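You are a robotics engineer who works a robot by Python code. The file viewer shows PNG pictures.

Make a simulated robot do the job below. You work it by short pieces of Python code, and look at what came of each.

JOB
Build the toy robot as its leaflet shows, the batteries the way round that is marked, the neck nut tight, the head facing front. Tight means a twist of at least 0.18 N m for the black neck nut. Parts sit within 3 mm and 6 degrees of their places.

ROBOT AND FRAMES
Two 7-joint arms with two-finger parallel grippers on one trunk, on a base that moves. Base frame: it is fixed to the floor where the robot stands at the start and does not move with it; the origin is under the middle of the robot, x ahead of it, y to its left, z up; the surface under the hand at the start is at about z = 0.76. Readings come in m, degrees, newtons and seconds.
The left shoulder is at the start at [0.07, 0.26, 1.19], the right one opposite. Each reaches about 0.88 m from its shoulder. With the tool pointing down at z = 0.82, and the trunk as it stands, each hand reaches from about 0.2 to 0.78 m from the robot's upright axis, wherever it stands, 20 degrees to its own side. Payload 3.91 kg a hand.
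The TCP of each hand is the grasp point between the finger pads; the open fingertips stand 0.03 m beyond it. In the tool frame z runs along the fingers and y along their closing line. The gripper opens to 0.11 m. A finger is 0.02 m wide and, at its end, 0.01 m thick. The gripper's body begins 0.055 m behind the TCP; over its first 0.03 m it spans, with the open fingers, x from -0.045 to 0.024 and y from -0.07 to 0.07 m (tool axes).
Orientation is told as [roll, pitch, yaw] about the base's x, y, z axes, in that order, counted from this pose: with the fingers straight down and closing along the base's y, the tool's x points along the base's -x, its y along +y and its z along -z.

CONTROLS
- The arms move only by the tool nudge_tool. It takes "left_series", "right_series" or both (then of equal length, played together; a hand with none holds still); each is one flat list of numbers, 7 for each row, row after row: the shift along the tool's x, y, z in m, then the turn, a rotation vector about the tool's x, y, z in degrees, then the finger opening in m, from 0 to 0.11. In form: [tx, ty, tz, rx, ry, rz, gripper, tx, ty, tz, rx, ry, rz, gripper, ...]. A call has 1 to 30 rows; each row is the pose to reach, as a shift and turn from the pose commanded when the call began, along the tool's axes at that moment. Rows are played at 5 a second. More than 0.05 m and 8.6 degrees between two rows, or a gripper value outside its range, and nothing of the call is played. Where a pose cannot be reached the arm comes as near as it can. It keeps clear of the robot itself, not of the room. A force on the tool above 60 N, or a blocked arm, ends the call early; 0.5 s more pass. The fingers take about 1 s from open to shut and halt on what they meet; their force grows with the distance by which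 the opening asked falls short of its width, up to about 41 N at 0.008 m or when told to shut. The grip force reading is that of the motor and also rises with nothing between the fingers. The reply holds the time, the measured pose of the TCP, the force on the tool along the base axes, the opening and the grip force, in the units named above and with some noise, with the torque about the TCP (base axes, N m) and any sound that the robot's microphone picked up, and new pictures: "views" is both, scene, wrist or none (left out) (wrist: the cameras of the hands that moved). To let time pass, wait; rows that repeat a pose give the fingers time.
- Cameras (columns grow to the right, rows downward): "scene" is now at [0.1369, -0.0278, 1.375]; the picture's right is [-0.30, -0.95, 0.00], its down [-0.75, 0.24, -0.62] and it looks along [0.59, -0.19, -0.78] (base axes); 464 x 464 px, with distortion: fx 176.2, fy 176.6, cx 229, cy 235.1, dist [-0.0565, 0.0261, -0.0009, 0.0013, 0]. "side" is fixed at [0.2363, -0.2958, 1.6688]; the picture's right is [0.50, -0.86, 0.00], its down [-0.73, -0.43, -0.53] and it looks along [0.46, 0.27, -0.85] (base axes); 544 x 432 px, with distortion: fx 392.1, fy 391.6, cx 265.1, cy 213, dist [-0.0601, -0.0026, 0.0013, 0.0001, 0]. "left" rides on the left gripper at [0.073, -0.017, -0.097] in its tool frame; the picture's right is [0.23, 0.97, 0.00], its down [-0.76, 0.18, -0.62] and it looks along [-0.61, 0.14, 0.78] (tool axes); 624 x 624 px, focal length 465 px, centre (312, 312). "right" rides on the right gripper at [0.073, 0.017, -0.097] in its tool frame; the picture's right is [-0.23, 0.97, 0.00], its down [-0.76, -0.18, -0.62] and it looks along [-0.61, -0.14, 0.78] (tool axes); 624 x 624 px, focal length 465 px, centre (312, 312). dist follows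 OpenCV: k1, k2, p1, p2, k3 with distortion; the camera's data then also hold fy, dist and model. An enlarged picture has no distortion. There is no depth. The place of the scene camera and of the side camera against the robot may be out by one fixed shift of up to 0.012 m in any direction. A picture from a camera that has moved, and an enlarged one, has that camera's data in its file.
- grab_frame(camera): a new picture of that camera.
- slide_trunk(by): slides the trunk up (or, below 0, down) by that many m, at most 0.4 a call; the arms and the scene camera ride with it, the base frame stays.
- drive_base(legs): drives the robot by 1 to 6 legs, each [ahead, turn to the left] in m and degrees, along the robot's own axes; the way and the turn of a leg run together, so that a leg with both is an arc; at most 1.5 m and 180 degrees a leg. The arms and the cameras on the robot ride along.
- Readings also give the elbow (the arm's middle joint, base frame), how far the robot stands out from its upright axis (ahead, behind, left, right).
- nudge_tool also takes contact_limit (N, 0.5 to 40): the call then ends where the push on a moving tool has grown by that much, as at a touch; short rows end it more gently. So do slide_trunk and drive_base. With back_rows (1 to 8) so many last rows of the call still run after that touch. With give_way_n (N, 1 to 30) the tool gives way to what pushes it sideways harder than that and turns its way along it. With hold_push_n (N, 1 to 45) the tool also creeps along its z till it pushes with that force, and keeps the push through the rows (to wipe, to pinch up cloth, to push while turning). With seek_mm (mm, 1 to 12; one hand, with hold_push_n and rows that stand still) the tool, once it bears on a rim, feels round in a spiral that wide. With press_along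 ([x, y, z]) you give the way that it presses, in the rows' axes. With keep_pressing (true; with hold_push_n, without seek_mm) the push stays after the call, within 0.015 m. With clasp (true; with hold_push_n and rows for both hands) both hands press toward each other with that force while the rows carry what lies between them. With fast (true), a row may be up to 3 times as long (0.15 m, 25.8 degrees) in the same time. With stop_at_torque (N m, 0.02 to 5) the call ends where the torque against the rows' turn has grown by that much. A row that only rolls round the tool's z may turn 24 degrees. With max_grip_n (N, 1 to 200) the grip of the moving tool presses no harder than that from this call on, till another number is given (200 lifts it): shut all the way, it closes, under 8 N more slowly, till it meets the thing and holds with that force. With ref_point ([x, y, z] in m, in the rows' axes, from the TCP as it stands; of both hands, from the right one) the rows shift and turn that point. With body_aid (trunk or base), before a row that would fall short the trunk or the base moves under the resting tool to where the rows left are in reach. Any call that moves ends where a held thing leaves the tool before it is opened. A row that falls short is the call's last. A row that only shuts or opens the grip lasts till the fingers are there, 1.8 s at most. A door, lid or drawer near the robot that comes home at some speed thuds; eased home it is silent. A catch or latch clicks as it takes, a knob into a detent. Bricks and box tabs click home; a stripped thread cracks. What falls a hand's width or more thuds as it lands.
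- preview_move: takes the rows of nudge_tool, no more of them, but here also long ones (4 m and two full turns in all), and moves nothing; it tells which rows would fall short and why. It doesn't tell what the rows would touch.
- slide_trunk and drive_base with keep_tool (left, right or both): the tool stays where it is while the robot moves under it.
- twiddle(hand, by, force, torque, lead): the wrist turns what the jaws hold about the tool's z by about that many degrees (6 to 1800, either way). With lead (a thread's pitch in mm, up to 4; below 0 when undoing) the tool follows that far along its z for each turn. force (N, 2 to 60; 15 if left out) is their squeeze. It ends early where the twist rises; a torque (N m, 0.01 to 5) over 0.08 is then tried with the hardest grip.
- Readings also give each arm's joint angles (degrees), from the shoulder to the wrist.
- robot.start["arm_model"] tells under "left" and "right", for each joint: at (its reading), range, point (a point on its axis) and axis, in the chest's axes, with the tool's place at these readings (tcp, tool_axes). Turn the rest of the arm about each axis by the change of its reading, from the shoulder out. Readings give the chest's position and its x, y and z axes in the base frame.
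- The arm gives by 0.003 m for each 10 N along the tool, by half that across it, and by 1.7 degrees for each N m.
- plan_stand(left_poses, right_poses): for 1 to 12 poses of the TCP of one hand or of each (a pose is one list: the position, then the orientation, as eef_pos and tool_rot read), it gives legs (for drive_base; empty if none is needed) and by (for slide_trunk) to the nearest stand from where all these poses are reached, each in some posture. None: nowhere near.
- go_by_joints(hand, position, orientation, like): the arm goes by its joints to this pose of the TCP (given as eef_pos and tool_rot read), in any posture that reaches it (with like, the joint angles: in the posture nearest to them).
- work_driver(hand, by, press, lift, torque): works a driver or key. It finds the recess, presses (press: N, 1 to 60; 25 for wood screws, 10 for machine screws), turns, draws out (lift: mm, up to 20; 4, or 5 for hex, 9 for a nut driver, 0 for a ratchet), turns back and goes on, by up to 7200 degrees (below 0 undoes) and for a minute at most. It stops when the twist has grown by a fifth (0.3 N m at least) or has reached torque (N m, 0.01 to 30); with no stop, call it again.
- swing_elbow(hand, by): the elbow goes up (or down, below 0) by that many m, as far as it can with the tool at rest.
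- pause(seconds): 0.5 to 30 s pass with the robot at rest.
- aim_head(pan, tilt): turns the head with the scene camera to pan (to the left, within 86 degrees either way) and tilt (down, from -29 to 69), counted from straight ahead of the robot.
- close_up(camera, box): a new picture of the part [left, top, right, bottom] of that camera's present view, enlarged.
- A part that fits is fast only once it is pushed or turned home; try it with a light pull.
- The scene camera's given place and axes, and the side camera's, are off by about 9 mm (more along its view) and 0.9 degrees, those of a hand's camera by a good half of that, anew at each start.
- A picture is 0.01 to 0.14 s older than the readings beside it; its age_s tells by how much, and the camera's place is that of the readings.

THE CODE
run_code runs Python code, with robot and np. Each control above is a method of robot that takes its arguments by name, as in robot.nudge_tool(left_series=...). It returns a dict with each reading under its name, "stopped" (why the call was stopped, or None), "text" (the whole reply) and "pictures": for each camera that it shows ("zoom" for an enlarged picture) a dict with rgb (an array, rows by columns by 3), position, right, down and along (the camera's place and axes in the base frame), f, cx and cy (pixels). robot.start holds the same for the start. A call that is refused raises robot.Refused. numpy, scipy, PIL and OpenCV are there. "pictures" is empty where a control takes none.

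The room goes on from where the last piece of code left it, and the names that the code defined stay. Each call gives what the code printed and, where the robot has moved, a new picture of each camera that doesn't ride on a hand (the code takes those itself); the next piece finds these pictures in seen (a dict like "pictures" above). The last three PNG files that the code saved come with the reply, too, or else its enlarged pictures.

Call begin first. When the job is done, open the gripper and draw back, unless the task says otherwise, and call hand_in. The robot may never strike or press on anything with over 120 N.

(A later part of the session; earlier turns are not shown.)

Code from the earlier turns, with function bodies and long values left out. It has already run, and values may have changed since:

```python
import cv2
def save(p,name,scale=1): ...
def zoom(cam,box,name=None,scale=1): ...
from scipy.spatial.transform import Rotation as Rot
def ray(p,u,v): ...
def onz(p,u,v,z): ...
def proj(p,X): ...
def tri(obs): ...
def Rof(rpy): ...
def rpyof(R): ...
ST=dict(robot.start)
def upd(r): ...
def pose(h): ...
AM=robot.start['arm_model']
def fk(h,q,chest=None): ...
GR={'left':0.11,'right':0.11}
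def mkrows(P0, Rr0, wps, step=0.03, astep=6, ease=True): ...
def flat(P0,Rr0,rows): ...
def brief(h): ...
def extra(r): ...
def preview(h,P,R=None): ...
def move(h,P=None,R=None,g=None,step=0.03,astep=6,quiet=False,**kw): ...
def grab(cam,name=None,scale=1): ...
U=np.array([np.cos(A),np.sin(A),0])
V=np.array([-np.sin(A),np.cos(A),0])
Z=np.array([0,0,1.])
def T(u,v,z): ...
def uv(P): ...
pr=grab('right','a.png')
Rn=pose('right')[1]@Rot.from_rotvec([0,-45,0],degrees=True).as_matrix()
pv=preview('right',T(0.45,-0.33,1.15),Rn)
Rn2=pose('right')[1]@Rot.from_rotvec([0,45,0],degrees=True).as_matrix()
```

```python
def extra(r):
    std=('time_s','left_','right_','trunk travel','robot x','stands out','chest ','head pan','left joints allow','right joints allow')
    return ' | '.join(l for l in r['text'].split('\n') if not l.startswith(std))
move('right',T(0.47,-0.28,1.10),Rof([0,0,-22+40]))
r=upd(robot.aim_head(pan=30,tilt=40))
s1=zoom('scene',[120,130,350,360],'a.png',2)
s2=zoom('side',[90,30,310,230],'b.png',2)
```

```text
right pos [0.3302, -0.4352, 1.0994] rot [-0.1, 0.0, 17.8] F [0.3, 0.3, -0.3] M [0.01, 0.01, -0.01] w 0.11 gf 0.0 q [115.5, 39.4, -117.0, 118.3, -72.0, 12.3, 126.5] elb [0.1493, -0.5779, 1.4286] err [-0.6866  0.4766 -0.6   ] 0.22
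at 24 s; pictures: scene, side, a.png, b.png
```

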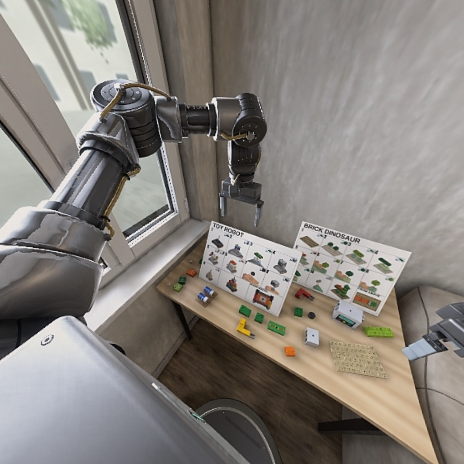

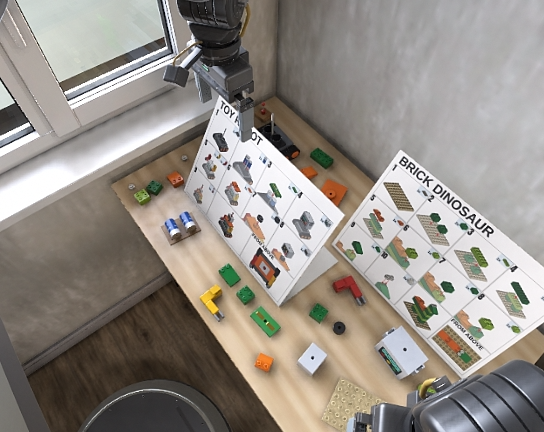

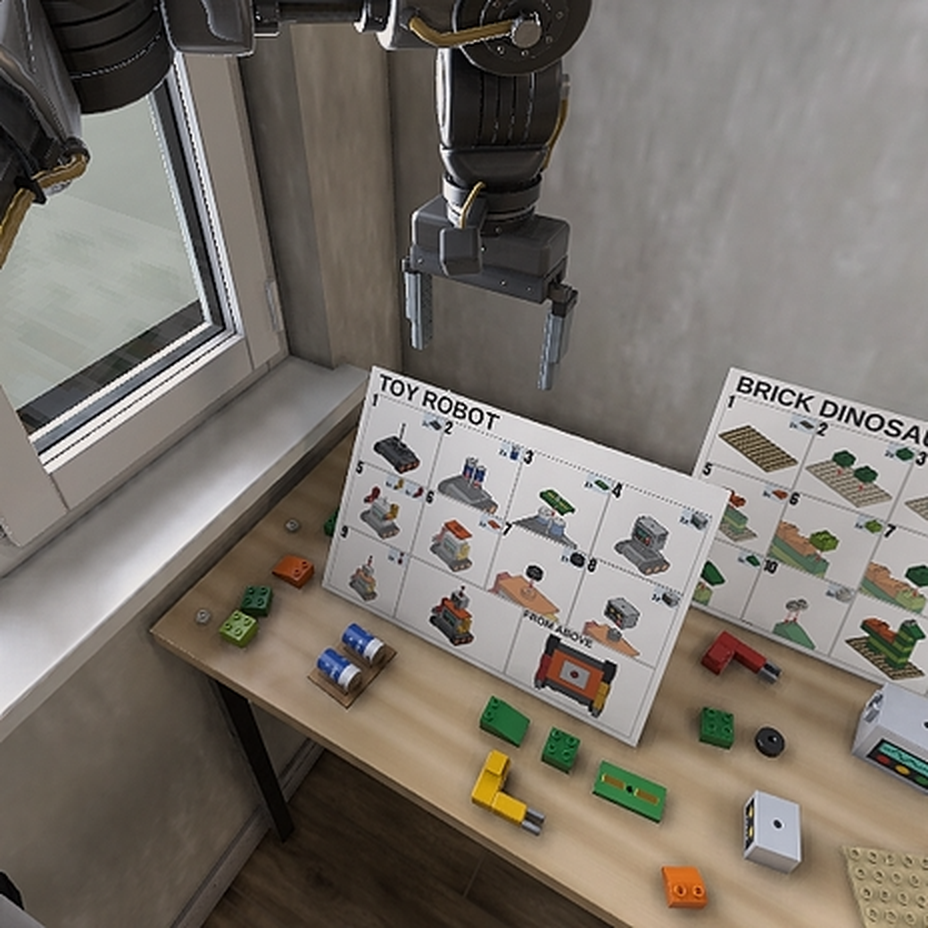

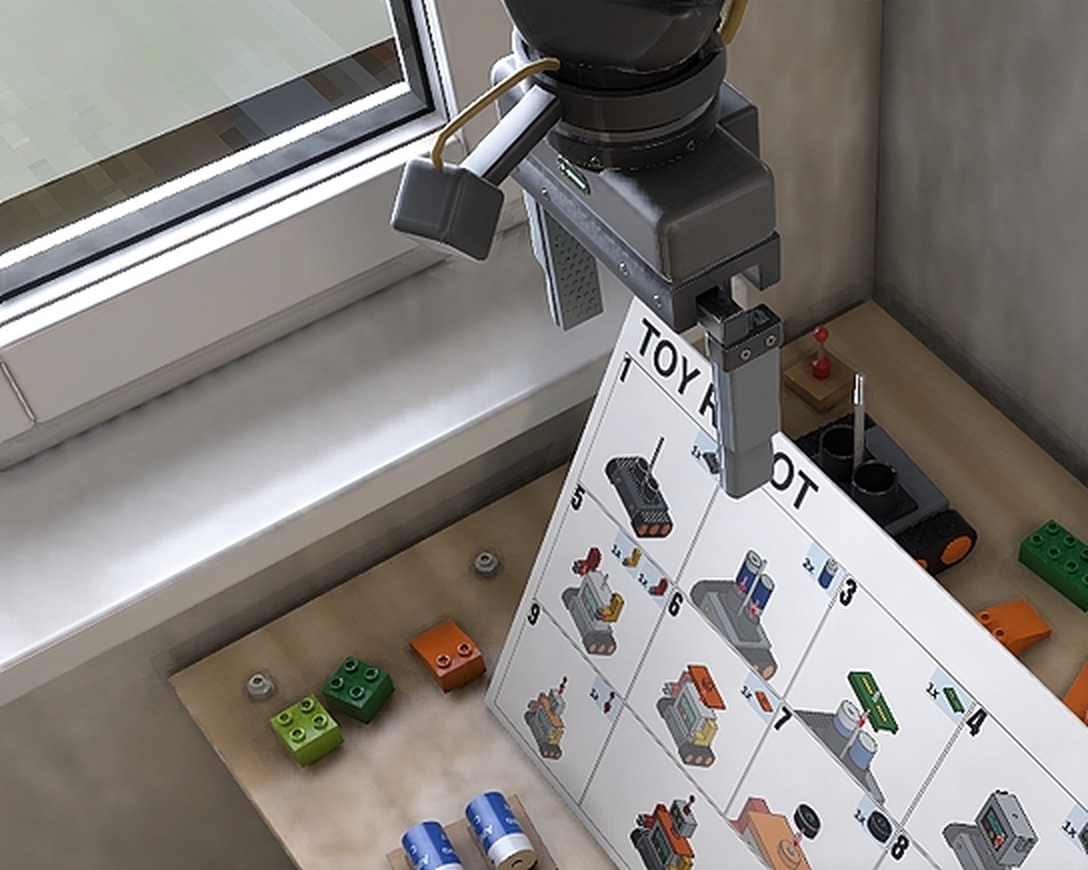

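```python
from scipy.optimize import least_squares
CAM0={'left':(np.array([0.073,-0.017,-0.097]),np.array([[0.23,0.97,0],[-0.76,0.18,-0.62],[-0.61,0.14,0.78]])),
      'right':(np.array([0.073,0.017,-0.097]),np.array([[-0.23,0.97,0],[-0.76,-0.18,-0.62],[-0.61,-0.14,0.78]]))}
def hand_spheres(h,P,R,w=None):
    w=GR[h] if w is None else w
    L=[]
    for s in(-1,1):
        for z in (0.024,0.005,-0.015,-0.035):
            for x in (-0.005,0.005): L.append(([x,s*(w/2+0.006),z],0.006 if z>0.02 else 0.009))
    for x in(-0.035,-0.01,0.014):
        for y in(-0.06,-0.03,0,0.03,0.06):
            for z in(-0.065,-0.10): L.append(([x,y,z],0.012))
    L.append((CAM0[h][0]+np.array([0.005,0,-0.008]),0.028))
    for z in(-0.13,-0.16,-0.19): L.append(([0,0,z],0.045))
    return np.array([P+R@np.array(a) for a,b in L]),np.array([b for a,b in L])
def arm_spheres(h,q,chest=None):
    P,R,pts,ax=fk(h,q,chest)
    C=[];Rr=[]
    for a,b,r0,r1 in [(pts[1],pts[3],0.075,0.065),(pts[3],pts[4],0.06,0.045),(pts[4],pts[5],0.052,0.048)]:
        for s in np.linspace(0,1,7): C.append(a+(b-a)*s);Rr.append(r0+(r1-r0)*s)
    return np.array(C),np.array(Rr)
def sdbox(Q,lo,hi):
    d=np.maximum(np.array(lo)-Q,Q-np.array(hi)); return np.linalg.norm(np.maximum(d,0),axis=1)+np.minimum(d.max(1),0)
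def sdwedge(Q,u0,u1,ub,v0,v1,zt=1.02,z0=0.76):
    # front foot u0, top u1, back foot ub
    poly=[np.array([u0,z0]),np.array([u1,zt]),np.array([ub,z0])]
    q=Q[:,[0,2]];d=np.full(len(Q),9.);ins=np.ones(len(Q),bool)
    for i in range(3):
        a,b=poly[i],poly[(i+1)%3];e=b-a;t=np.clip((q-a)@e/(e@e),0,1)
        d=np.minimum(d,np.linalg.norm(q-a-t[:,None]*e,axis=1)); ins&=(e[0]*(q-a)[:,1]-e[1]*(q-a)[:,0])<0
    d=np.where(ins,-d,d); dv=np.maximum(v0-Q[:,1],Q[:,1]-v1)
    return np.hypot(np.maximum(d,0),np.maximum(dv,0))+np.minimum(np.maximum(d,dv),0)
ENV={'table':lambda Q:sdbox(Q,[0.385,-0.45,0.72],[1.0,0.62,0.76]),
 'back':lambda Q:1.0-Q[:,0],
 'wall':lambda Q:np.minimum(np.minimum(sdbox(Q,[0.82,0.62,0],[2,2,3]),sdbox(Q,[-2,0.62,0],[2,2,0.87])),0.70-Q[:,1]),
 'sill':lambda Q:sdbox(Q,[-1,0.57,0.83],[0.86,0.8,0.88]),
 'toyleaf':lambda Q:sdwedge(Q,0.54,0.705,0.72,0.035,0.475),
 'dinoleaf':lambda Q:sdwedge(Q,0.735,0.915,0.93,-0.37,0.09)}
def clear(C,Rr,skip=()):
    Q=uv(C); return {k:round(float((f(Q)-Rr).min()),3) for k,f in ENV.items() if k not in skip}
def minclear(h,P,R,q=None,w=None,chest=None,skip=()):
    c=clear(*hand_spheres(h,P,R,w),skip)
    k=min(c,key=c.get); out=f'hand {k} {c[k]}'
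    if q is not None:
        c=clear(*arm_spheres(h,q,chest)); k=min(c,key=c.get); out+=f' arm {k} {c[k]}'
    return out
def ik(h,P,R,q0=None,chest=None,wq=0.002):
    q0=np.array(ST[h+'_joint angles'] if q0 is None else q0,float); rg=np.array(AM[h]['range'])
    def f(q):
        p,r,_,_=fk(h,q,chest)
        return np.r_[(p-P)*100,Rot.from_matrix(r.T@R).as_rotvec()*20,(q-q0)*wq]
    s=least_squares(f,np.clip(q0,rg[:,0]+1.1,rg[:,1]-1.1),bounds=(rg[:,0]+1,rg[:,1]-1))
    return s.x,float(np.linalg.norm(s.fun[:3])*10),float(np.degrees(np.linalg.norm(s.fun[3:6])/20))
def RT(yaw,tx=0,ty=0):
    # yaw in the table frame, then tilt about the tool's x and y
    return Rof([0,0,yaw-22])@Rot.from_rotvec([tx,ty,0],degrees=True).as_matrix()
def lookP(h,target,R,dist,px=(312,190)):
    c,ax=CAM0[h]; d=ax.T@np.array([(px[0]-312)/465,(px[1]-312)/465,1]); d/=np.linalg.norm(d)
    return np.array(target)-R@d*dist-R@c
tg=T(0.54,-0.17,0.77)
plan=[]
for yaw,tx,ty,dist,px in [(40,0,0,0.33,(312,190)),(0,0,0,0.26,(312,190)),(-20,0,20,0.28,(312,150)),(30,15,15,0.25,(312,190)),(70,0,0,0.27,(312,150)),(100,-10,15,0.30,(312,190)),(140,0,10,0.30,(312,130)),(170,0,20,0.30,(312,130)),(120,15,0,0.26,(312,130)),(60,-15,25,0.32,(312,250))]:
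    R=RT(yaw,tx,ty);P=lookP('right',tg,R,dist,px);q,e1,e2=ik('right',P,R)
    print(yaw,uv(P),round(e1,1),round(e2,1),minclear('right',P,R,q),q.round())
    plan.append((P,R))
```

```text
40 [ 0.4872 -0.1977  0.9743] 0.0 0.0 hand table 0.184 arm toyleaf 0.302 [  98.   25. -119.  108.  -64.   -0.  130.]
0 [ 0.5096 -0.1636  0.9104] 0.0 0.0 hand table 0.12 arm toyleaf 0.24 [  88.   19. -116.   94.  -64.   -4.  165.]
-20 [ 0.5785 -0.1803  0.9331] 0.0 0.0 hand table 0.143 arm toyleaf 0.215 [  88.    9. -123.   52.  -70.   37.  155.]
30 [ 0.5269 -0.1316  0.8977] 0.0 0.0 hand table 0.092 arm toyleaf 0.145 [  89.   -5. -129.   70.  -74.   12.  135.]
70 [ 0.5322 -0.1833  0.9274] 0.0 0.0 hand table 0.137 arm toyleaf 0.247 [  95.   19. -125.   93.  -56.    3.   94.]
100 [ 0.5611 -0.1652  0.9519] 0.0 0.0 hand toyleaf 0.136 arm toyleaf 0.172 [ 100.   -3. -141.   74.  -61.   26.   64.]
140 [ 0.5242 -0.1599  0.9589] 0.0 0.0 hand toyleaf 0.159 arm toyleaf 0.25 [ 103.   10. -132.  101.  -55.   -2.   38.]
170 [ 0.4892 -0.1636  0.9528] 0.0 0.0 hand table 0.163 arm toyleaf 0.302 [ 101.   13. -130.  117.  -58.  -25.   19.]
120 [ 0.5076 -0.1919  0.916 ] 0.0 0.0 hand table 0.111 arm table 0.292 [  95.   27. -129.  109.  -43.  -18.   46.]
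60 [ 0.5635 -0.1896  0.9663] 1.5 0.7 hand table 0.162 arm toyleaf 0.165 [  91.   -8. -146.   42.  -83.   51.   69.]
at 24 s; pictures: none, as the robot has not moved
```

```python
def snap(h,name=None,scale=1,wait=0.5):
    if wait: upd(robot.pause(seconds=wait))
    p=grab(h,name,scale); p=dict(p); p['P'],p['R']=pose(h); p['h']=h
    return p
calR=[]
for P,R in plan[:9]:
    r=move('right',P,R,quiet=True)
    calR.append(snap('right'))
    print(brief('right'))
def sheet(ps,name,cols=3,scale=0.66):
    ims=[np.asarray(p['rgb'] if isinstance(p,dict) else p) for p in ps]
    while len(ims)%cols: ims.append(np.zeros_like(ims[0]))
    save(np.vstack([np.hstack(ims[i:i+cols]) for i in range(0,len(ims),cols)]),name,scale)
sheet(calR,'a.png',3,0.8)
for p in calR:
    Rc=np.array([p['right'],p['down'],p['along']]).T
    print(p['R'].T@(p['position']-p['P']), (p['R'].T@Rc).T.ravel(), p['f'])
```

```text
right pos [0.3778, -0.3646, 0.9739] rot [-0.1, 0.0, 17.9] F [-0.1, -0.4, -0.3] M [0.01, -0.03, 0.0] w 0.11 gf 0.0 q [97.7, 25.4, -118.3, 107.3, -64.2, -0.6, 130.2] elb [0.2457, -0.5265, 1.3426]
right pos [0.4116, -0.3428, 0.9106] rot [0.0, 0.1, -21.6] F [0.1, 0.4, 0.4] M [0.02, 0.02, 0.01] w 0.11 gf 0.0 q [87.4, 19.4, -116.0, 93.9, -63.4, -4.1, 163.8] elb [0.2667, -0.4979, 1.2868]
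right pos [0.4669, -0.385, 0.9321] rot [0.3, 20.4, -41.8] F [0.2, -0.7, 0.1] M [-0.01, -0.06, 0.0] w 0.11 gf 0.0 q [86.2, 8.9, -119.2, 50.1, -73.5, 33.9, 151.8] elb [0.3034, -0.4366, 1.2731]
right pos [0.4411, -0.3196, 0.8981] rot [-15.8, 14.9, 5.6] F [-0.8, -0.1, 0.6] M [-0.01, 0.0, 0.02] w 0.11 gf 0.0 q [88.1, -6.0, -131.4, 68.3, -72.3, 13.0, 135.0] elb [0.3348, -0.3472, 1.2846]
right pos [0.4246, -0.3691, 0.9268] rot [-0.1, -0.3, 48.0] F [0.6, -0.1, -0.3] M [0.02, -0.02, 0.01] w 0.11 gf 0.0 q [95.1, 18.3, -126.7, 92.9, -54.5, 3.0, 94.2] elb [0.274, -0.4928, 1.3252]
right pos [0.4591, -0.3629, 0.9515] rot [10.4, 14.9, 79.3] F [-0.3, -0.3, 0.3] M [0.02, 0.01, 0.0] w 0.11 gf 0.0 q [96.0, -0.6, -133.4, 70.5, -69.1, 21.2, 59.1] elb [0.3291, -0.3844, 1.3355]
right pos [0.4256, -0.3451, 0.9594] rot [0.1, 10.1, 118.1] F [0.2, 0.7, 0.4] M [-0.02, 0.01, -0.01] w 0.11 gf 0.1 q [98.9, 13.1, -125.2, 100.6, -61.9, -5.4, 35.6] elb [0.2902, -0.4638, 1.3516]
right pos [0.392, -0.3343, 0.9533] rot [-0.1, 19.8, 147.9] F [-1.3, -0.4, -0.1] M [0.0, -0.01, -0.02] w 0.11 gf 0.0 q [96.6, 15.4, -126.4, 115.2, -61.4, -27.0, 17.2] elb [0.2858, -0.4762, 1.3425]
right pos [0.3993, -0.3691, 0.9158] rot [-15.1, 0.3, 98.0] F [0.5, 0.0, -1.1] M [-0.01, -0.03, -0.01] w 0.11 gf 0.0 q [88.3, 30.2, -120.3, 107.2, -49.2, -20.8, 41.8] elb [0.2207, -0.548, 1.2936]
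[ 0.0739  0.0159 -0.0979] [-0.2261  0.974  -0.0001 -0.7617 -0.1769 -0.6233 -0.6072 -0.141   0.7819] 464.6
[ 0.0755  0.0149 -0.0972] [-0.2284  0.9735  0.0003 -0.7617 -0.1785 -0.6227 -0.6063 -0.1424  0.7824] 464.6
[ 0.0723  0.0162 -0.0974] [-0.2288  0.9734 -0.0014 -0.7593 -0.1794 -0.6254 -0.6091 -0.1421  0.7804] 464.6
[ 0.0737  0.0167 -0.0976] [-0.2275  0.9738 -0.0025 -0.7616 -0.1796 -0.6225 -0.6067 -0.1397  0.7825] 464.6
[ 0.0748  0.0164 -0.0974] [-0.2298  0.9733  0.0024 -0.7613 -0.1783 -0.6235 -0.6063 -0.1451  0.7818] 464.6
[ 0.0755  0.0178 -0.0984] [-0.2276  0.9738  0.0005 -0.7627 -0.1781 -0.6218 -0.6054 -0.1419  0.7832] 464.6
[ 0.0724  0.0186 -0.0981] [-0.2253  0.9743  0.0008 -0.762  -0.1757 -0.6234 -0.6072 -0.1411  0.7819] 464.6
[ 0.0743  0.0183 -0.097 ] [-0.2279  0.9736 -0.0019 -0.7601 -0.1791 -0.6247 -0.6085 -0.141   0.7809] 464.6
[ 0.0733  0.0187 -0.0981] [-0.2286  0.9736 -0.0002 -0.7609 -0.1788 -0.6237 -0.6073 -0.1424  0.7816] 464.6
at 47 s; pictures: scene, side, a.png
```

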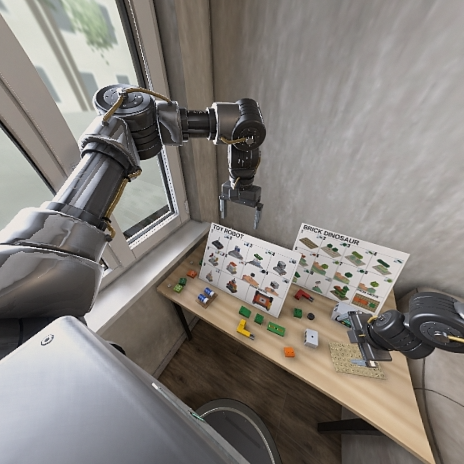

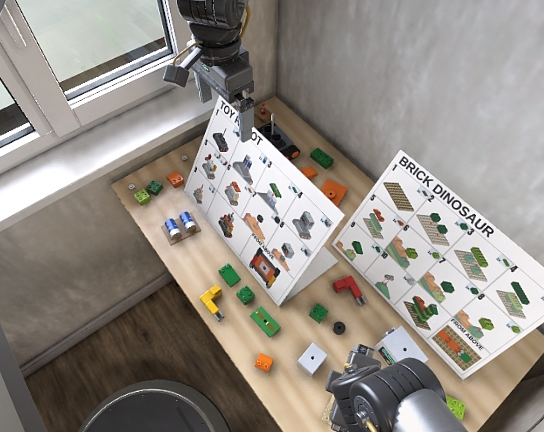

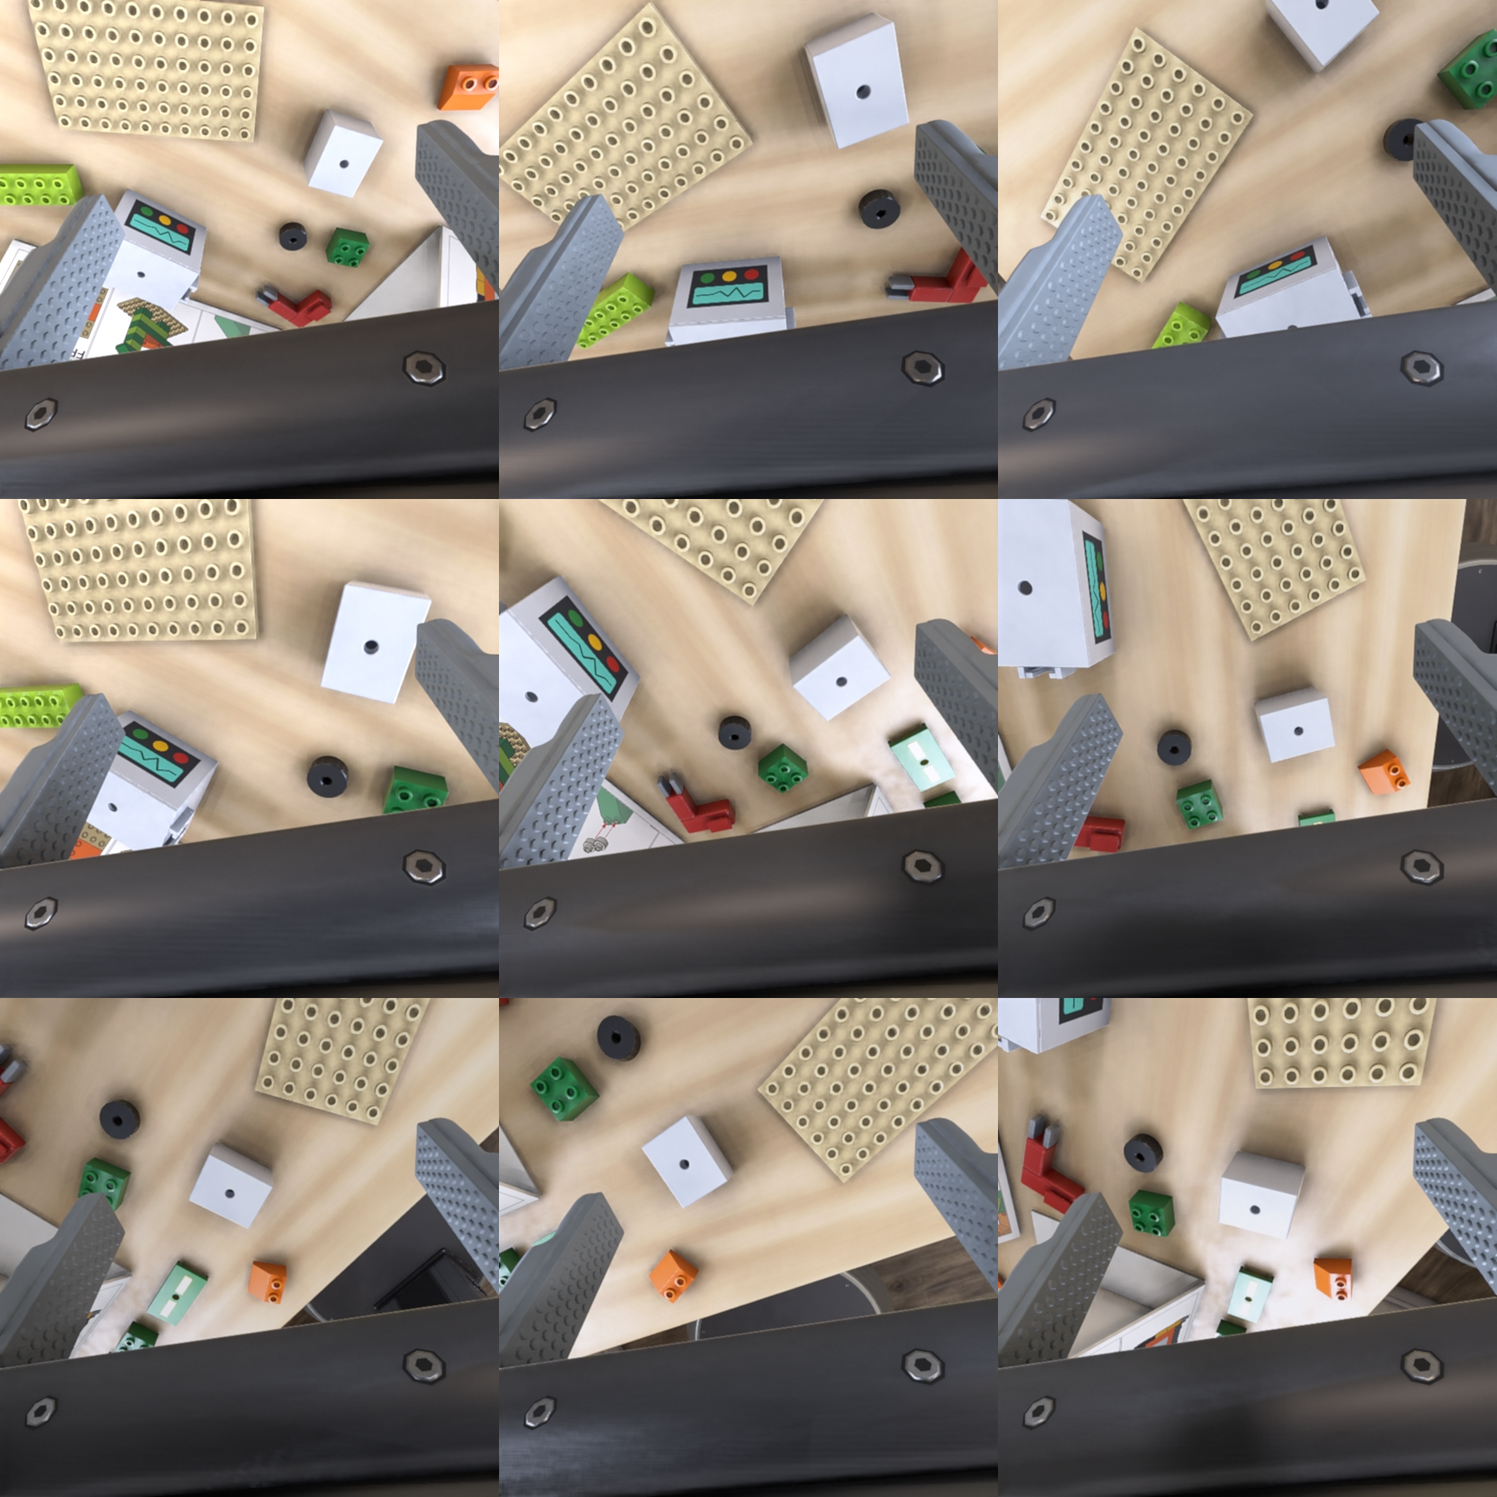

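```python
def rectify(p,cu,cv,z,hu,hv,res=0.00025):
    # picture up = +u, right = -v
    nu,nv=int(2*hu/res),int(2*hv/res)
    jj,ii=np.meshgrid(np.arange(nv),np.arange(nu))
    uu=cu+hu-ii*res; vv=cv+hv-jj*res
    X=uu[...,None]*U+vv[...,None]*V+z*Z
    px=proj(p,X.reshape(-1,3)).reshape(nu,nv,2).astype(np.float32)
    im=cv2.remap(np.ascontiguousarray(p['rgb']).astype(np.uint8),px[...,0]-PXO,px[...,1]-PXO,cv2.INTER_CUBIC)
    return im,(lambda j,i:T(cu+hu-i*res,cv+hv-j*res,z))
PXO=0.5
print(uv(tri([(calR[0],430,204),(calR[1],455,114),(calR[4],428,228),(calR[6],288,244)])[0]))
print(uv(tri([(calR[0],308,167),(calR[1],297,179),(calR[4],312,113),(calR[6],87,105)])[0]))
ims=[rectify(p,0.51,-0.23,0.768,0.10,0.11,0.0004)[0] for p in calR]
sheet(ims,'a.png',3,0.9)
```

```text
[ 0.5086 -0.101   0.7802]
[ 0.5281 -0.1817  0.8723]
at 47 s; pictures: a.png
```

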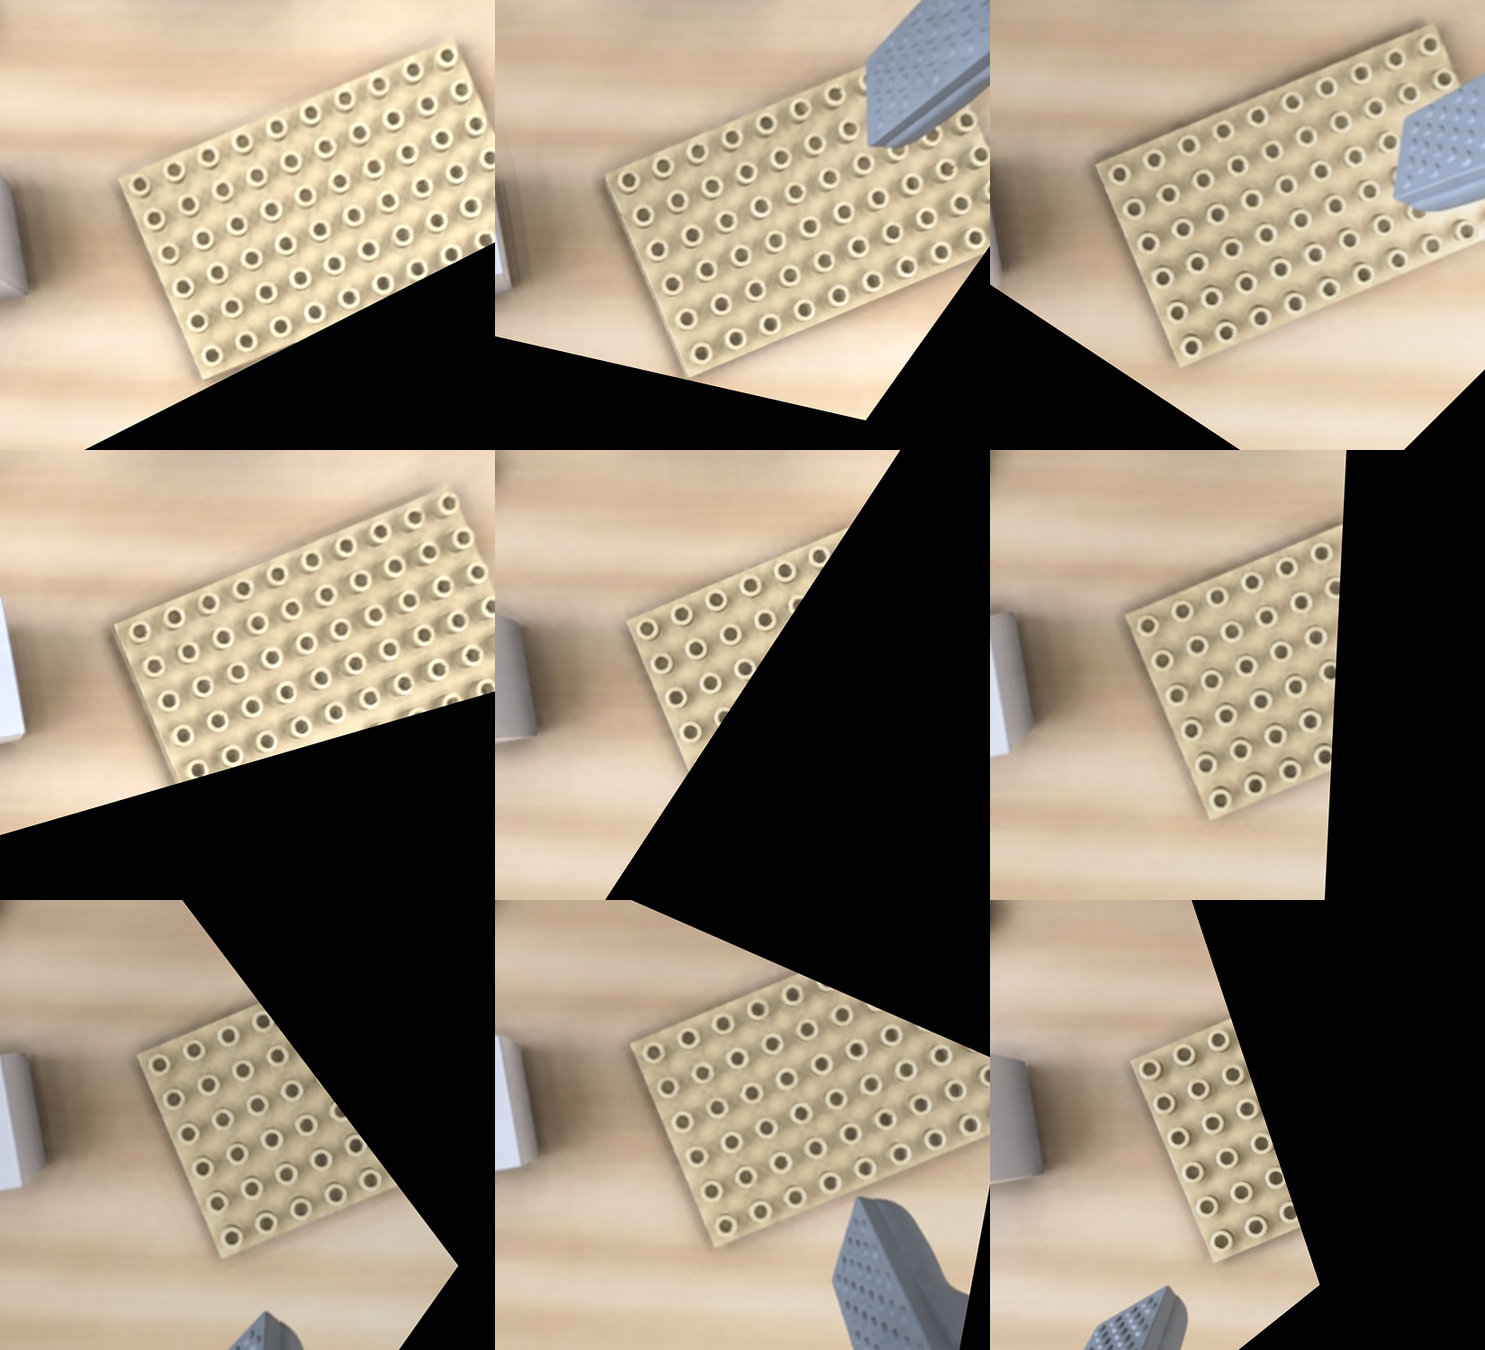

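```python
from scipy import ndimage as ndi
def studs(p,c0,z=0.768,res=0.0002):
    # c0: uv of the corner stud in this picture
    im,back=rectify(p,0.51,-0.25,z,0.10,0.13,res)
    g=im.astype(np.float32).mean(2)
    n=int(0.005/res); yy,xx=np.mgrid[-n:n+1,-n:n+1]*res; rr=np.hypot(xx,yy)
    t=np.where(rr<0.0029,-1.,0)+np.where((rr>=0.0029)&(rr<0.0044),0.77,0); t=ndi.gaussian_filter(t,1.5).astype(np.float32)
    m=cv2.matchTemplate(g,t,cv2.TM_CCOEFF_NORMED)
    ang=np.radians(22.6); e1=np.array([np.sin(ang),-np.cos(ang)])*0.0165; e2=np.array([-np.cos(ang),-np.sin(ang)])*0.0165
    out=[]
    for a in range(10):
        for b in range(6):
            c=np.array(c0)+a*e1+b*e2
            i=int((0.61-c[0])/res)-n; j=int((-0.12-c[1])/res)-n; k=int(0.005/res)
            if i-k<1 or j-k<1 or i+k>=m.shape[0]-1 or j+k>=m.shape[1]-1: continue
            w=m[i-k:i+k,j-k:j+k]; di,dj=np.unravel_index(w.argmax(),w.shape); I,J=i-k+di,j-k+dj
            if w.max()<0.72 or (im[I:I+2*n,J:J+2*n].sum(2)==0).any(): continue
            fi=0.5*(m[I-1,J]-m[I+1,J])/(m[I-1,J]-2*m[I,J]+m[I+1,J]); fj=0.5*(m[I,J-1]-m[I,J+1])/(m[I,J-1]-2*m[I,J]+m[I,J+1])
            X=back(J+n+fj,I+n+fi); out.append((a,b,*proj(p,X)[0]))
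    return np.array(out)
cs=[(140,184),(629-495,180),(1120-990,174),(140,632-450),(647-495,629-450),(1147-990,626-450),(160,1065-900),(653-495,1053-900),(1149-990,1069-900)]
for p,(j,i) in zip(calR,cs):
    c0=(0.61-i/0.9*0.0004,-0.12-j/0.9*0.0004); p['studs']=studs(p,c0); print(len(p['studs']),end=' ')
def camnom(h,ps):
    c=np.mean([p['R'].T@(p['position']-p['P']) for p in ps],0)
    Rc=Rot.from_matrix([p['R'].T@np.array([p['right'],p['down'],p['along']]).T for p in ps]).mean().as_matrix()
    return c,Rc
cn,Rcn=camnom('right',calR); print(cn,Rcn.T)
def calib(ps,mode,freef=False):
    cn,Rcn=camnom(ps[0]['h'],ps)
    def cams(x):
        out=[]
        for p in ps:
            if mode=='cam': Rc=np.array([p['right'],p['down'],p['along']]).T; c=np.array(p['position'])
            else: Rc=p['R']@Rcn; c=p['P']+p['R']@cn
            out.append((c+Rc@x[:3],Rc@Rot.from_rotvec(x[3:6]).as_matrix()))
        return out
    def res(x,split=False):
        o=[];Rp=Rot.from_rotvec([x[10]*0,x[11]*0,x[9]]).as_matrix()
        for p,(c,Rc) in zip(ps,cams(x)):
            s=p['studs'];X=x[6:9]+(np.c_[s[:,1]*-x[12],s[:,0]*-x[12],0*s[:,0]])@Rp.T
            q=(X-c)@Rc; f=p['f']*(1+x[13]*freef)
            o.append(np.c_[312+f*q[:,0]/q[:,2],312+f*q[:,1]/q[:,2]]-s[:,2:])
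        return o if split else np.concatenate([a.ravel()/np.sqrt(len(a)) for a in o])
    x0=np.r_[np.zeros(6),T(0.53,-0.185,0.768),0,0,0,0.016,0]
    s=least_squares(res,x0,x_scale=1e-3)
    print(mode,'dc',s.x[:3]*1000,'dr',np.degrees(s.x[3:6]),'plate',uv(s.x[6:9]),np.degrees(s.x[9]),'pitch',s.x[12]*1000,s.x[13])
    for a in res(s.x,True): print('  ',a.mean(0),a.std(0))
    return s.x
xc=calib(calR,'cam');xt=calib(calR,'tcp')
```

```text
56 51 53 48 12 27 24 43 15 [ 0.074   0.017  -0.0977] [[-0.2278  0.9737 -0.0002]
 [-0.7613 -0.1783 -0.6235]
 [-0.6071 -0.1418  0.7819]]
cam dc [1.954  3.775  5.9438] dr [-0.2056 -1.0467 -0.2922] plate [ 0.5363 -0.1831  0.769 ] 0.560047395202719 pitch 16.499367974566074 0.0
   [-1.558  -0.6091] [0.3663 0.3327]
   [1.6428 1.2004] [0.4967 0.3005]
   [ 0.2381 -0.5714] [0.1237 0.2394]
   [-0.5599 -0.4378] [0.5306 0.1843]
   [ 1.2285 -0.4197] [0.1583 0.1617]
   [0.2892 1.0327] [0.2515 0.1529]
   [ 0.1438 -1.4114] [0.4585 0.3892]
   [-0.1167  2.3313] [0.5    0.2738]
   [-1.2979 -0.8563] [0.2601 0.2087]
tcp dc [ 0.1827  0.1251 13.9041] dr [-0.5753 -0.8865  0.388 ] plate [ 0.5365 -0.1815  0.7704] -0.1132690660248432 pitch 15.854525544431214 0.0
   [-0.6864  1.969 ] [0.1185 0.319 ]
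   [-1.4626 -1.0412] [0.151  0.0789]
   [1.8873 0.3027] [0.2554 0.3271]
   [ 0.6306 -0.2138] [0.2569 0.3909]
   [-0.9664 -0.8036] [0.1647 0.1872]
   [ 0.7704 -1.0035] [0.1982 0.2323]
   [ 0.3214 -0.0305] [0.0442 0.0907]
   [-0.944  -0.4326] [0.1095 0.1435]
   [0.5554 1.2529] [0.0882 0.2363]
at 47 s; pictures: none, as the robot has not moved
```

```python
move('right',*plan[1],quiet=True)
tests=[]
def rel(h,d=(0,0,0),rv=(0,0,0),n=1,hold=0,g=None,frame='base',**kw):
    P0,Rr0=pose(h)
    if g is not None: GR[h]=g
    d=np.array(d,float); rv=np.array(rv,float)
    if frame=='base': d=Rr0.T@d; rv=Rr0.T@rv
    elif frame=='uv': d=Rr0.T@T(*d); rv=Rr0.T@T(*rv)
    rows=[]
    for i in list(range(1,n+1))+[n]*hold: rows+=list(d*i/n)+list(rv*i/n)+[GR[h]]
    r=upd(robot.nudge_tool(**{h+'_series':[float(x) for x in rows]},**kw))
    e=extra(r)
    if r['stopped'] or e: print('  >>',r['stopped'],e)
    return r
for d in [None,None,(0,0,0),(0,0,0),(0.002,0,0),(-0.002,0,0),(0.01,0,0),(-0.01,0,0),(0,0.01,0),(0,-0.01,0),(0,0,0.01),(0,0,-0.01)]:
    if d is not None: rel('right',d)
    p=snap('right'); p['studs']=studs(p,(0.61-180/0.9*0.0004,-0.12-134/0.9*0.0004)); tests.append(p)
    s=p['studs']; m=(s[:,0]<5)
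    X=np.mean([onz(p,a,b,0.768) for a,b in s[m][:,2:]],0)
    print(d,p['P'],ST['right_tool_rot'],(p['position']-p['P'])*1000,p['along'],m.sum(),s[m][:,2:].mean(0),X*1000,ST['right_joint angles'],ST['chest position'])
```

```text
None [ 0.4119 -0.3422  0.9101] [0.0, 0.2, -21.9] [-62.4  42.4  97.8] [ 0.5094 -0.3543 -0.7842] 30 [195.6775 150.8355] [ 385.5679 -397.513   768.    ] [79.2, 21.5, -102.4, 91.0, -73.8, -10.1, 159.0] [-0.0006, 0.0006, 1.3206]
None [ 0.4119 -0.3422  0.9102] [0.0, 0.1, -21.9] [-62.4  42.4  97.7] [ 0.5096 -0.3542 -0.7841] 30 [195.6102 150.6587] [ 385.5488 -397.4782  768.    ] [79.2, 21.5, -102.4, 91.0, -73.8, -10.1, 158.9] [-0.0007, 0.0006, 1.3206]
(0, 0, 0) [ 0.4119 -0.3422  0.9101] [0.0, 0.1, -21.9] [-62.4  42.4  97.8] [ 0.5096 -0.3542 -0.7841] 30 [195.6675 150.7565] [ 385.5898 -397.4848  768.    ] [79.2, 21.6, -102.4, 91.0, -73.8, -10.1, 158.9] [-0.0007, 0.0007, 1.3206]
(0, 0, 0) [ 0.4119 -0.3422  0.9101] [0.0, 0.1, -21.9] [-62.4  42.4  97.8] [ 0.5096 -0.3542 -0.7841] 30 [195.6749 150.7532] [ 385.5908 -397.4806  768.    ] [79.2, 21.6, -102.4, 91.0, -73.8, -10.1, 158.9] [-0.0007, 0.0007, 1.3206]
(0.002, 0, 0) [ 0.4139 -0.3425  0.909 ] [0.0, 0.1, -21.9] [-62.2  41.3  99.7] [ 0.508  -0.3545 -0.785 ] 30 [193.1527 148.1111] [ 385.685  -399.4233  768.    ] [79.2, 21.4, -102.4, 90.5, -73.8, -10.0, 158.7] [-0.0006, 0.0007, 1.3206]
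(-0.002, 0, 0) [ 0.4109 -0.342   0.91  ] [0.0, 0.2, -21.8] [-62.1  42.3  98.3] [ 0.5097 -0.3543 -0.7841] 30 [195.4496 151.5663] [ 385.2179 -397.972   768.    ] [79.2, 21.5, -102.3, 91.2, -74.0, -10.1, 159.1] [-0.0006, 0.0006, 1.3206]
(0.01, 0, 0) [ 0.422  -0.3417  0.9101] [0.0, 0.2, -21.7] [-62.8  41.2  98.3] [ 0.5082 -0.3553 -0.7845] 29 [181.0853 138.2306] [ 385.9123 -400.1468  768.    ] [79.3, 20.4, -102.2, 88.4, -73.8, -9.3, 157.5] [-0.0006, 0.0007, 1.3206]
(-0.01, 0, 0) [ 0.4104 -0.3432  0.9081] [0.0, 0.3, -21.7] [-61.8  42.6  99.8] [ 0.5073 -0.3549 -0.7853] 30 [195.6432 150.7432] [ 383.9716 -398.4835  768.    ] [79.0, 21.6, -102.1, 90.9, -74.1, -10.2, 158.9] [-0.0007, 0.0006, 1.3206]
(0, 0.01, 0) [ 0.4116 -0.3335  0.9104] [0.0, 0.2, -21.7] [-62.3  42.7  98.2] [ 0.5073 -0.3547 -0.7854] 30 [180.6862 161.9851] [ 384.5707 -399.4903  768.    ] [79.6, 20.4, -103.1, 91.5, -73.5, -9.9, 160.6] [0.0006, 0.0012, 1.3188]
(0, -0.01, 0) [ 0.4106 -0.3439  0.9099] [0.0, 0.2, -21.7] [-62.3  43.3  97.8] [ 0.5091 -0.3543 -0.7844] 30 [196.3715 150.3184] [ 384.2686 -397.6924  768.    ] [79.7, 21.5, -103.1, 91.2, -73.3, -9.7, 159.2] [0.0002, -0.0003, 1.319]
(0, 0, 0.01) [ 0.4113 -0.3416  0.9208] [0.0, 0.2, -21.7] [-62.6  40.6  96.7] [ 0.5083 -0.3548 -0.7847] 30 [200.3056 143.6142] [ 384.3276 -397.9987  768.    ] [80.6, 21.8, -102.5, 92.3, -74.3, -9.1, 160.1] [0.0002, 0.001, 1.3198]
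(0, 0, -0.01) [ 0.4114 -0.3429  0.9105] [0.0, 0.2, -21.7] [-61.9  42.7  98.4] [ 0.5087 -0.3545 -0.7846] 30 [195.8273 149.0134] [ 384.8434 -397.6832  768.    ] [79.6, 21.5, -102.8, 91.1, -73.5, -9.7, 159.1] [0.0003, 0.0009, 1.3198]
at 63 s; pictures: scene, side
```

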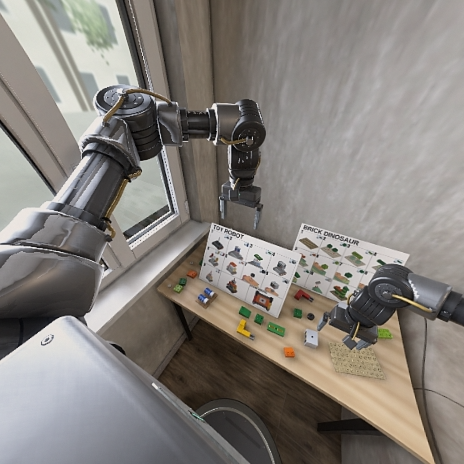

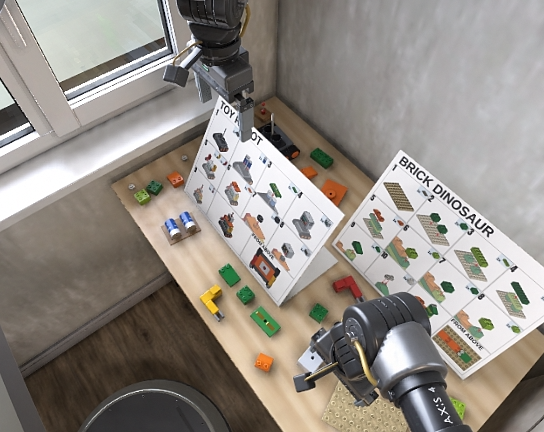

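```python
CMD={}; NC={}; LOG=[]
def resync(h): CMD[h]=pose(h); NC[h]=1
def fuse(h,nmax=8):
    P,R=pose(h); Pc,Rc=CMD[h]; e=P-Pc; er=Rot.from_matrix(R@Rc.T).as_rotvec()
    LOG.append((h,P,R,Pc,Rc,ST[h+'_joint angles'],ST['chest position'],ST['chest axes']))
    if np.linalg.norm(e)>0.006 or np.linalg.norm(er)>np.radians(1.5):
        print('  !! off command',h,e*1000,np.degrees(er)); return False
    NC[h]=min(NC[h]+1,nmax); k=1/NC[h]
    CMD[h]=(Pc+k*e,Rot.from_rotvec(er*k).as_matrix()@Rc); return True
def play(h,rows,free=True,**kw):
    while rows:
        ch,rows=rows[:30],rows[30:]
        Pb,Rb=CMD[h]
        r=upd(robot.nudge_tool(**{h+'_series':flat(Pb,Rb,ch)},**kw))
        CMD[h]=(np.array(ch[-1][0]),np.array(ch[-1][1]))
        e=extra(r)
        if r['stopped'] or e: print('  >>',r['stopped'],e)
        if r['stopped'] or 'hold_push_n' in kw or 'give_way_n' in kw: resync(h)
        if r['stopped']: return r
    if free and 'hold_push_n' not in kw and 'give_way_n' not in kw:
        if not fuse(h): resync(h)
    return r
def stat(h):
    P,R=pose(h)
    return f"{h} uv {uv(P)} cmd {uv(CMD[h][0])} rot {ST[h+'_tool_rot']} F {np.round(uv(ST[h+'_ft_force']),1)} M {np.round(uv(ST[h+'_moment']),2)} w {ST[h+'_grip_width']} gf {ST[h+'_gripper_force']} q {np.round(ST[h+'_joint angles']).astype(int)}"
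def move(h,P=None,R=None,g=None,step=0.03,astep=6,quiet=False,hold=0,free=True,**kw):
    P0,Rr0=CMD[h]
    P=P0 if P is None else np.array(P,float); R=Rr0 if R is None else R
    if g is not None: GR[h]=g
    rows=mkrows(P0,Rr0,[(P,R,GR[h])],step,astep); rows+=[rows[-1]]*hold
    r=play(h,rows,free,**kw)
    if not quiet: print(stat(h))
    return r
def rel(h,du=0,dv=0,dz=0,**kw): return move(h,CMD[h][0]+T(du,dv,dz),**kw)
def grip(h,g,**kw):
    GR[h]=g; r=play(h,[(CMD[h][0],CMD[h][1],g)],False,**kw); print(stat(h)); return r
def preview(h,P,R=None):
    P0,Rr0=CMD[h]; R=Rr0 if R is None else R
    rows=mkrows(P0,Rr0,[(np.array(P,float),R,GR[h])],step=0.05,astep=8)
    if len(rows)>30: rows=rows[-1:]
    return robot.preview_move(**{h+'_series':flat(P0,Rr0,rows)})['text']
resync('left');resync('right')
NOM={'right':(np.array([0.0735,0.017,-0.0975]),Rcn),'left':(np.array([0.0735,-0.017,-0.0975]),np.diag([1,-1,1])@Rcn@np.diag([-1,1,1]))}
CAL={h:NOM[h] for h in NOM}
def setcam(p):
    c,Rc=CAL[p['h']]; P,R=p['Pf'],p['Rf']; p['position']=P+R@c; M=R@Rc
    p['right'],p['down'],p['along']=M[:,0],M[:,1],M[:,2]; return p
def fusedpose(p,wc=0.5):
    c,Rc=NOM[p['h']]; R2=p['rawR']@Rc.T
    R=Rot.from_matrix([p['Rc'],p['R'],R2]).mean(weights=[wc*0.6,(1-wc*0.6)/2,(1-wc*0.6)/2]).as_matrix()
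    P=wc*p['Pc']+(1-wc)/2*(p['P']+p['rawP']-R@c)
    p['Pf'],p['Rf']=P,R; return p
def snap(h,name=None,scale=1,wait=0.5,wc=0.5):
    if wait: upd(robot.pause(seconds=wait))
    p=dict(grab(h,name,scale)); p['P'],p['R']=pose(h); p['h']=h; p['Pc'],p['Rc']=CMD[h]; p['q']=ST[h+'_joint angles']; p['w']=ST[h+'_grip_width']
    p['rawP']=np.array(p['position']); p['rawR']=np.array([p['right'],p['down'],p['along']]).T
    return setcam(fusedpose(p,wc))
def zsnap(p,box,name=None,scale=1):
    z=dict(zoom(p['h'],box,name,scale))
    for k in p:
        if k not in('rgb','f','cx','cy'): z[k]=p[k]
    return z
tg=T(0.53,-0.225,0.768)
plan2=[]
for yaw,tx,ty,dist,px in [(0,0,0,0.20,(312,150)),(-15,10,10,0.30,(312,100)),(10,-15,-10,0.24,(312,230)),(30,15,25,0.21,(312,200)),(50,0,0,0.19,(312,100)),(60,-20,10,0.35,(312,150)),(90,0,20,0.21,(312,200)),(100,20,-10,0.26,(312,200)),(120,0,0,0.19,(312,120)),(140,-15,10,0.33,(312,150)),(160,10,25,0.21,(312,200)),(180,0,0,0.20,(312,130)),(200,0,15,0.30,(312,130)),(220,0,10,0.21,(312,160))]:
    R=RT(yaw,tx,ty);P=lookP('right',tg,R,dist,px);q,e1,e2=ik('right',P,R)
    print(yaw,uv(P),round(e1,1),round(e2,1),minclear('right',P,R,q),q.round(), 'lowest',round(min(hand_spheres('right',P,R)[0][:,2]),3))
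    plan2.append((P,R))
```

```text
0 [ 0.5377 -0.2274  0.8595] 0.0 0.0 hand table 0.069 arm table 0.241 [  76.   26. -107.   80.  -65.   -9.  145.] lowest 0.835
-15 [ 0.5716 -0.2027  0.9559] 0.0 0.0 hand table 0.155 arm toyleaf 0.215 [  87.   11. -111.   60.  -83.   13.  154.] lowest 0.921
10 [ 0.4757 -0.2549  0.8712] 0.0 0.0 hand table 0.066 arm table 0.244 [  71.   47. -103.  103.  -48.  -14.  129.] lowest 0.832
30 [ 0.5389 -0.1889  0.8545] 0.0 0.0 hand table 0.05 arm toyleaf 0.119 [  78.   -9. -140.   43.  -77.   23.  114.] lowest 0.816
50 [ 0.5529 -0.2085  0.8552] 0.0 0.0 hand table 0.065 arm toyleaf 0.234 [  81.   20. -118.   77.  -58.   -1.   99.] lowest 0.831
60 [ 0.5923 -0.2619  0.9933] 0.0 0.0 hand table 0.183 arm dinoleaf 0.243 [  97.    7. -146.   51.  -65.   55.   72.] lowest 0.949
90 [ 0.5272 -0.2066  0.8603] 0.0 0.0 hand table 0.07 arm toyleaf 0.19 [  84.    6. -130.   77.  -68.   -3.   74.] lowest 0.836
100 [ 0.4879 -0.2911  0.8873] 0.0 0.0 hand table 0.078 arm table 0.255 [  79.   51. -117.  109.  -35.  -23.   37.] lowest 0.844
120 [ 0.5243 -0.2042  0.8533] 0.0 0.0 hand table 0.063 arm table 0.235 [  87.   18. -132.   86.  -47.   -0.   39.] lowest 0.829
140 [ 0.5595 -0.1858  0.9793] 0.0 0.0 hand toyleaf 0.163 arm toyleaf 0.208 [ 101.    3. -133.   81.  -67.   15.   25.] lowest 0.94
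160 [ 0.4991 -0.2338  0.8564] 0.0 0.0 hand table 0.057 arm table 0.218 [  89.   23. -146.  109.  -27.  -42.    4.] lowest 0.823
180 [ 0.5153 -0.221   0.8619] 0.0 0.0 hand table 0.072 arm table 0.244 [  93.   15. -145.   91.  -36.    2.  -15.] lowest 0.838
200 [ 0.498  -0.2393  0.9546] 3.9 1.6 hand table 0.164 arm table 0.215 [  14.   -5.    4.  116.    0. -114.  157.] lowest 0.93
220 [ 0.5157 -0.236   0.8659] 0.0 0.0 hand table 0.075 arm table 0.194 [  16.  -10.   15.   98.  -20. -106.  146.] lowest 0.841
at 63 s; pictures: none, as the robot has not moved
```

```python
calR2=[]
for P,R in plan2[:12]:
    r=move('right',P,R,quiet=True)
    p=snap('right'); calR2.append(p)
    print((p['P']-p['Pc'])*1000,np.degrees(Rot.from_matrix(p['R']@p['Rc'].T).as_rotvec()),ST['right_joint angles'])
move('right',T(0.50,-0.24,0.95),RT(90))
sheet(calR2,'a.png',4,0.6)
```

```text
[-0.4241  0.4677 -0.5823] [ 0.0926 -0.0377 -0.15  ] [75.2, 26.1, -105.0, 80.4, -66.4, -9.5, 144.4]
[-0.8911 -0.1503  0.5033] [ 0.0899 -0.1538 -0.1413] [90.1, 10.4, -118.6, 63.5, -77.3, 18.4, 157.7]
[ 0.2631  0.3551 -0.2076] [-0.0691 -0.1237 -0.2433] [78.8, 44.9, -116.3, 104.4, -39.9, -12.4, 132.6]
[ 0.3326  0.2351 -0.6386] [ 0.1209 -0.245   0.0555] [78.4, -8.6, -138.1, 44.2, -77.9, 21.5, 114.9]
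[ 0.6133 -0.3917 -0.3978] [-0.0735 -0.0393  0.15  ] [83.9, 18.7, -124.1, 78.3, -53.4, 1.1, 101.8]
[0.6566 0.1497 0.0764] [-0.1424  0.0165 -0.0249] [95.0, 7.1, -141.1, 46.9, -73.2, 52.3, 65.2]
[ 0.63   -0.0546 -0.4486] [-0.0044 -0.0109  0.3918] [85.1, 5.8, -130.6, 77.6, -68.1, -1.9, 74.4]
[-0.6609  0.9001 -0.1768] [-0.1099 -0.0675  0.1173] [83.2, 49.9, -122.8, 110.0, -32.2, -22.7, 38.5]
[ 0.5964 -0.4063  0.2131] [ 0.0884 -0.0002 -0.    ] [84.0, 20.5, -124.2, 85.7, -53.3, -3.1, 36.1]
[0.3477 0.5143 0.3514] [ 0.1288 -0.078  -0.0054] [98.2, 5.6, -127.0, 80.1, -73.4, 10.9, 22.2]
[ 0.3757 -0.4179  0.0904] [-0.0655 -0.1037  0.153 ] [79.3, 33.0, -125.1, 108.5, -39.7, -45.4, -6.0]
[-0.5595 -0.2442 -1.1811] [-0.0156  0.195   0.0002] [85.0, 23.3, -124.5, 89.2, -53.6, -4.0, -23.9]
right uv [ 0.4985 -0.2413  0.9497] cmd [ 0.4998 -0.2402  0.95  ] rot [-0.3, 0.0, 68.1] F [-0.3 -0.2  0.5] M [ 0.02 -0.01  0.01] w 0.11 gf 0.1 q [  87   33 -108  102  -71   -7   68]
at 94 s; pictures: scene, side, a.png
```

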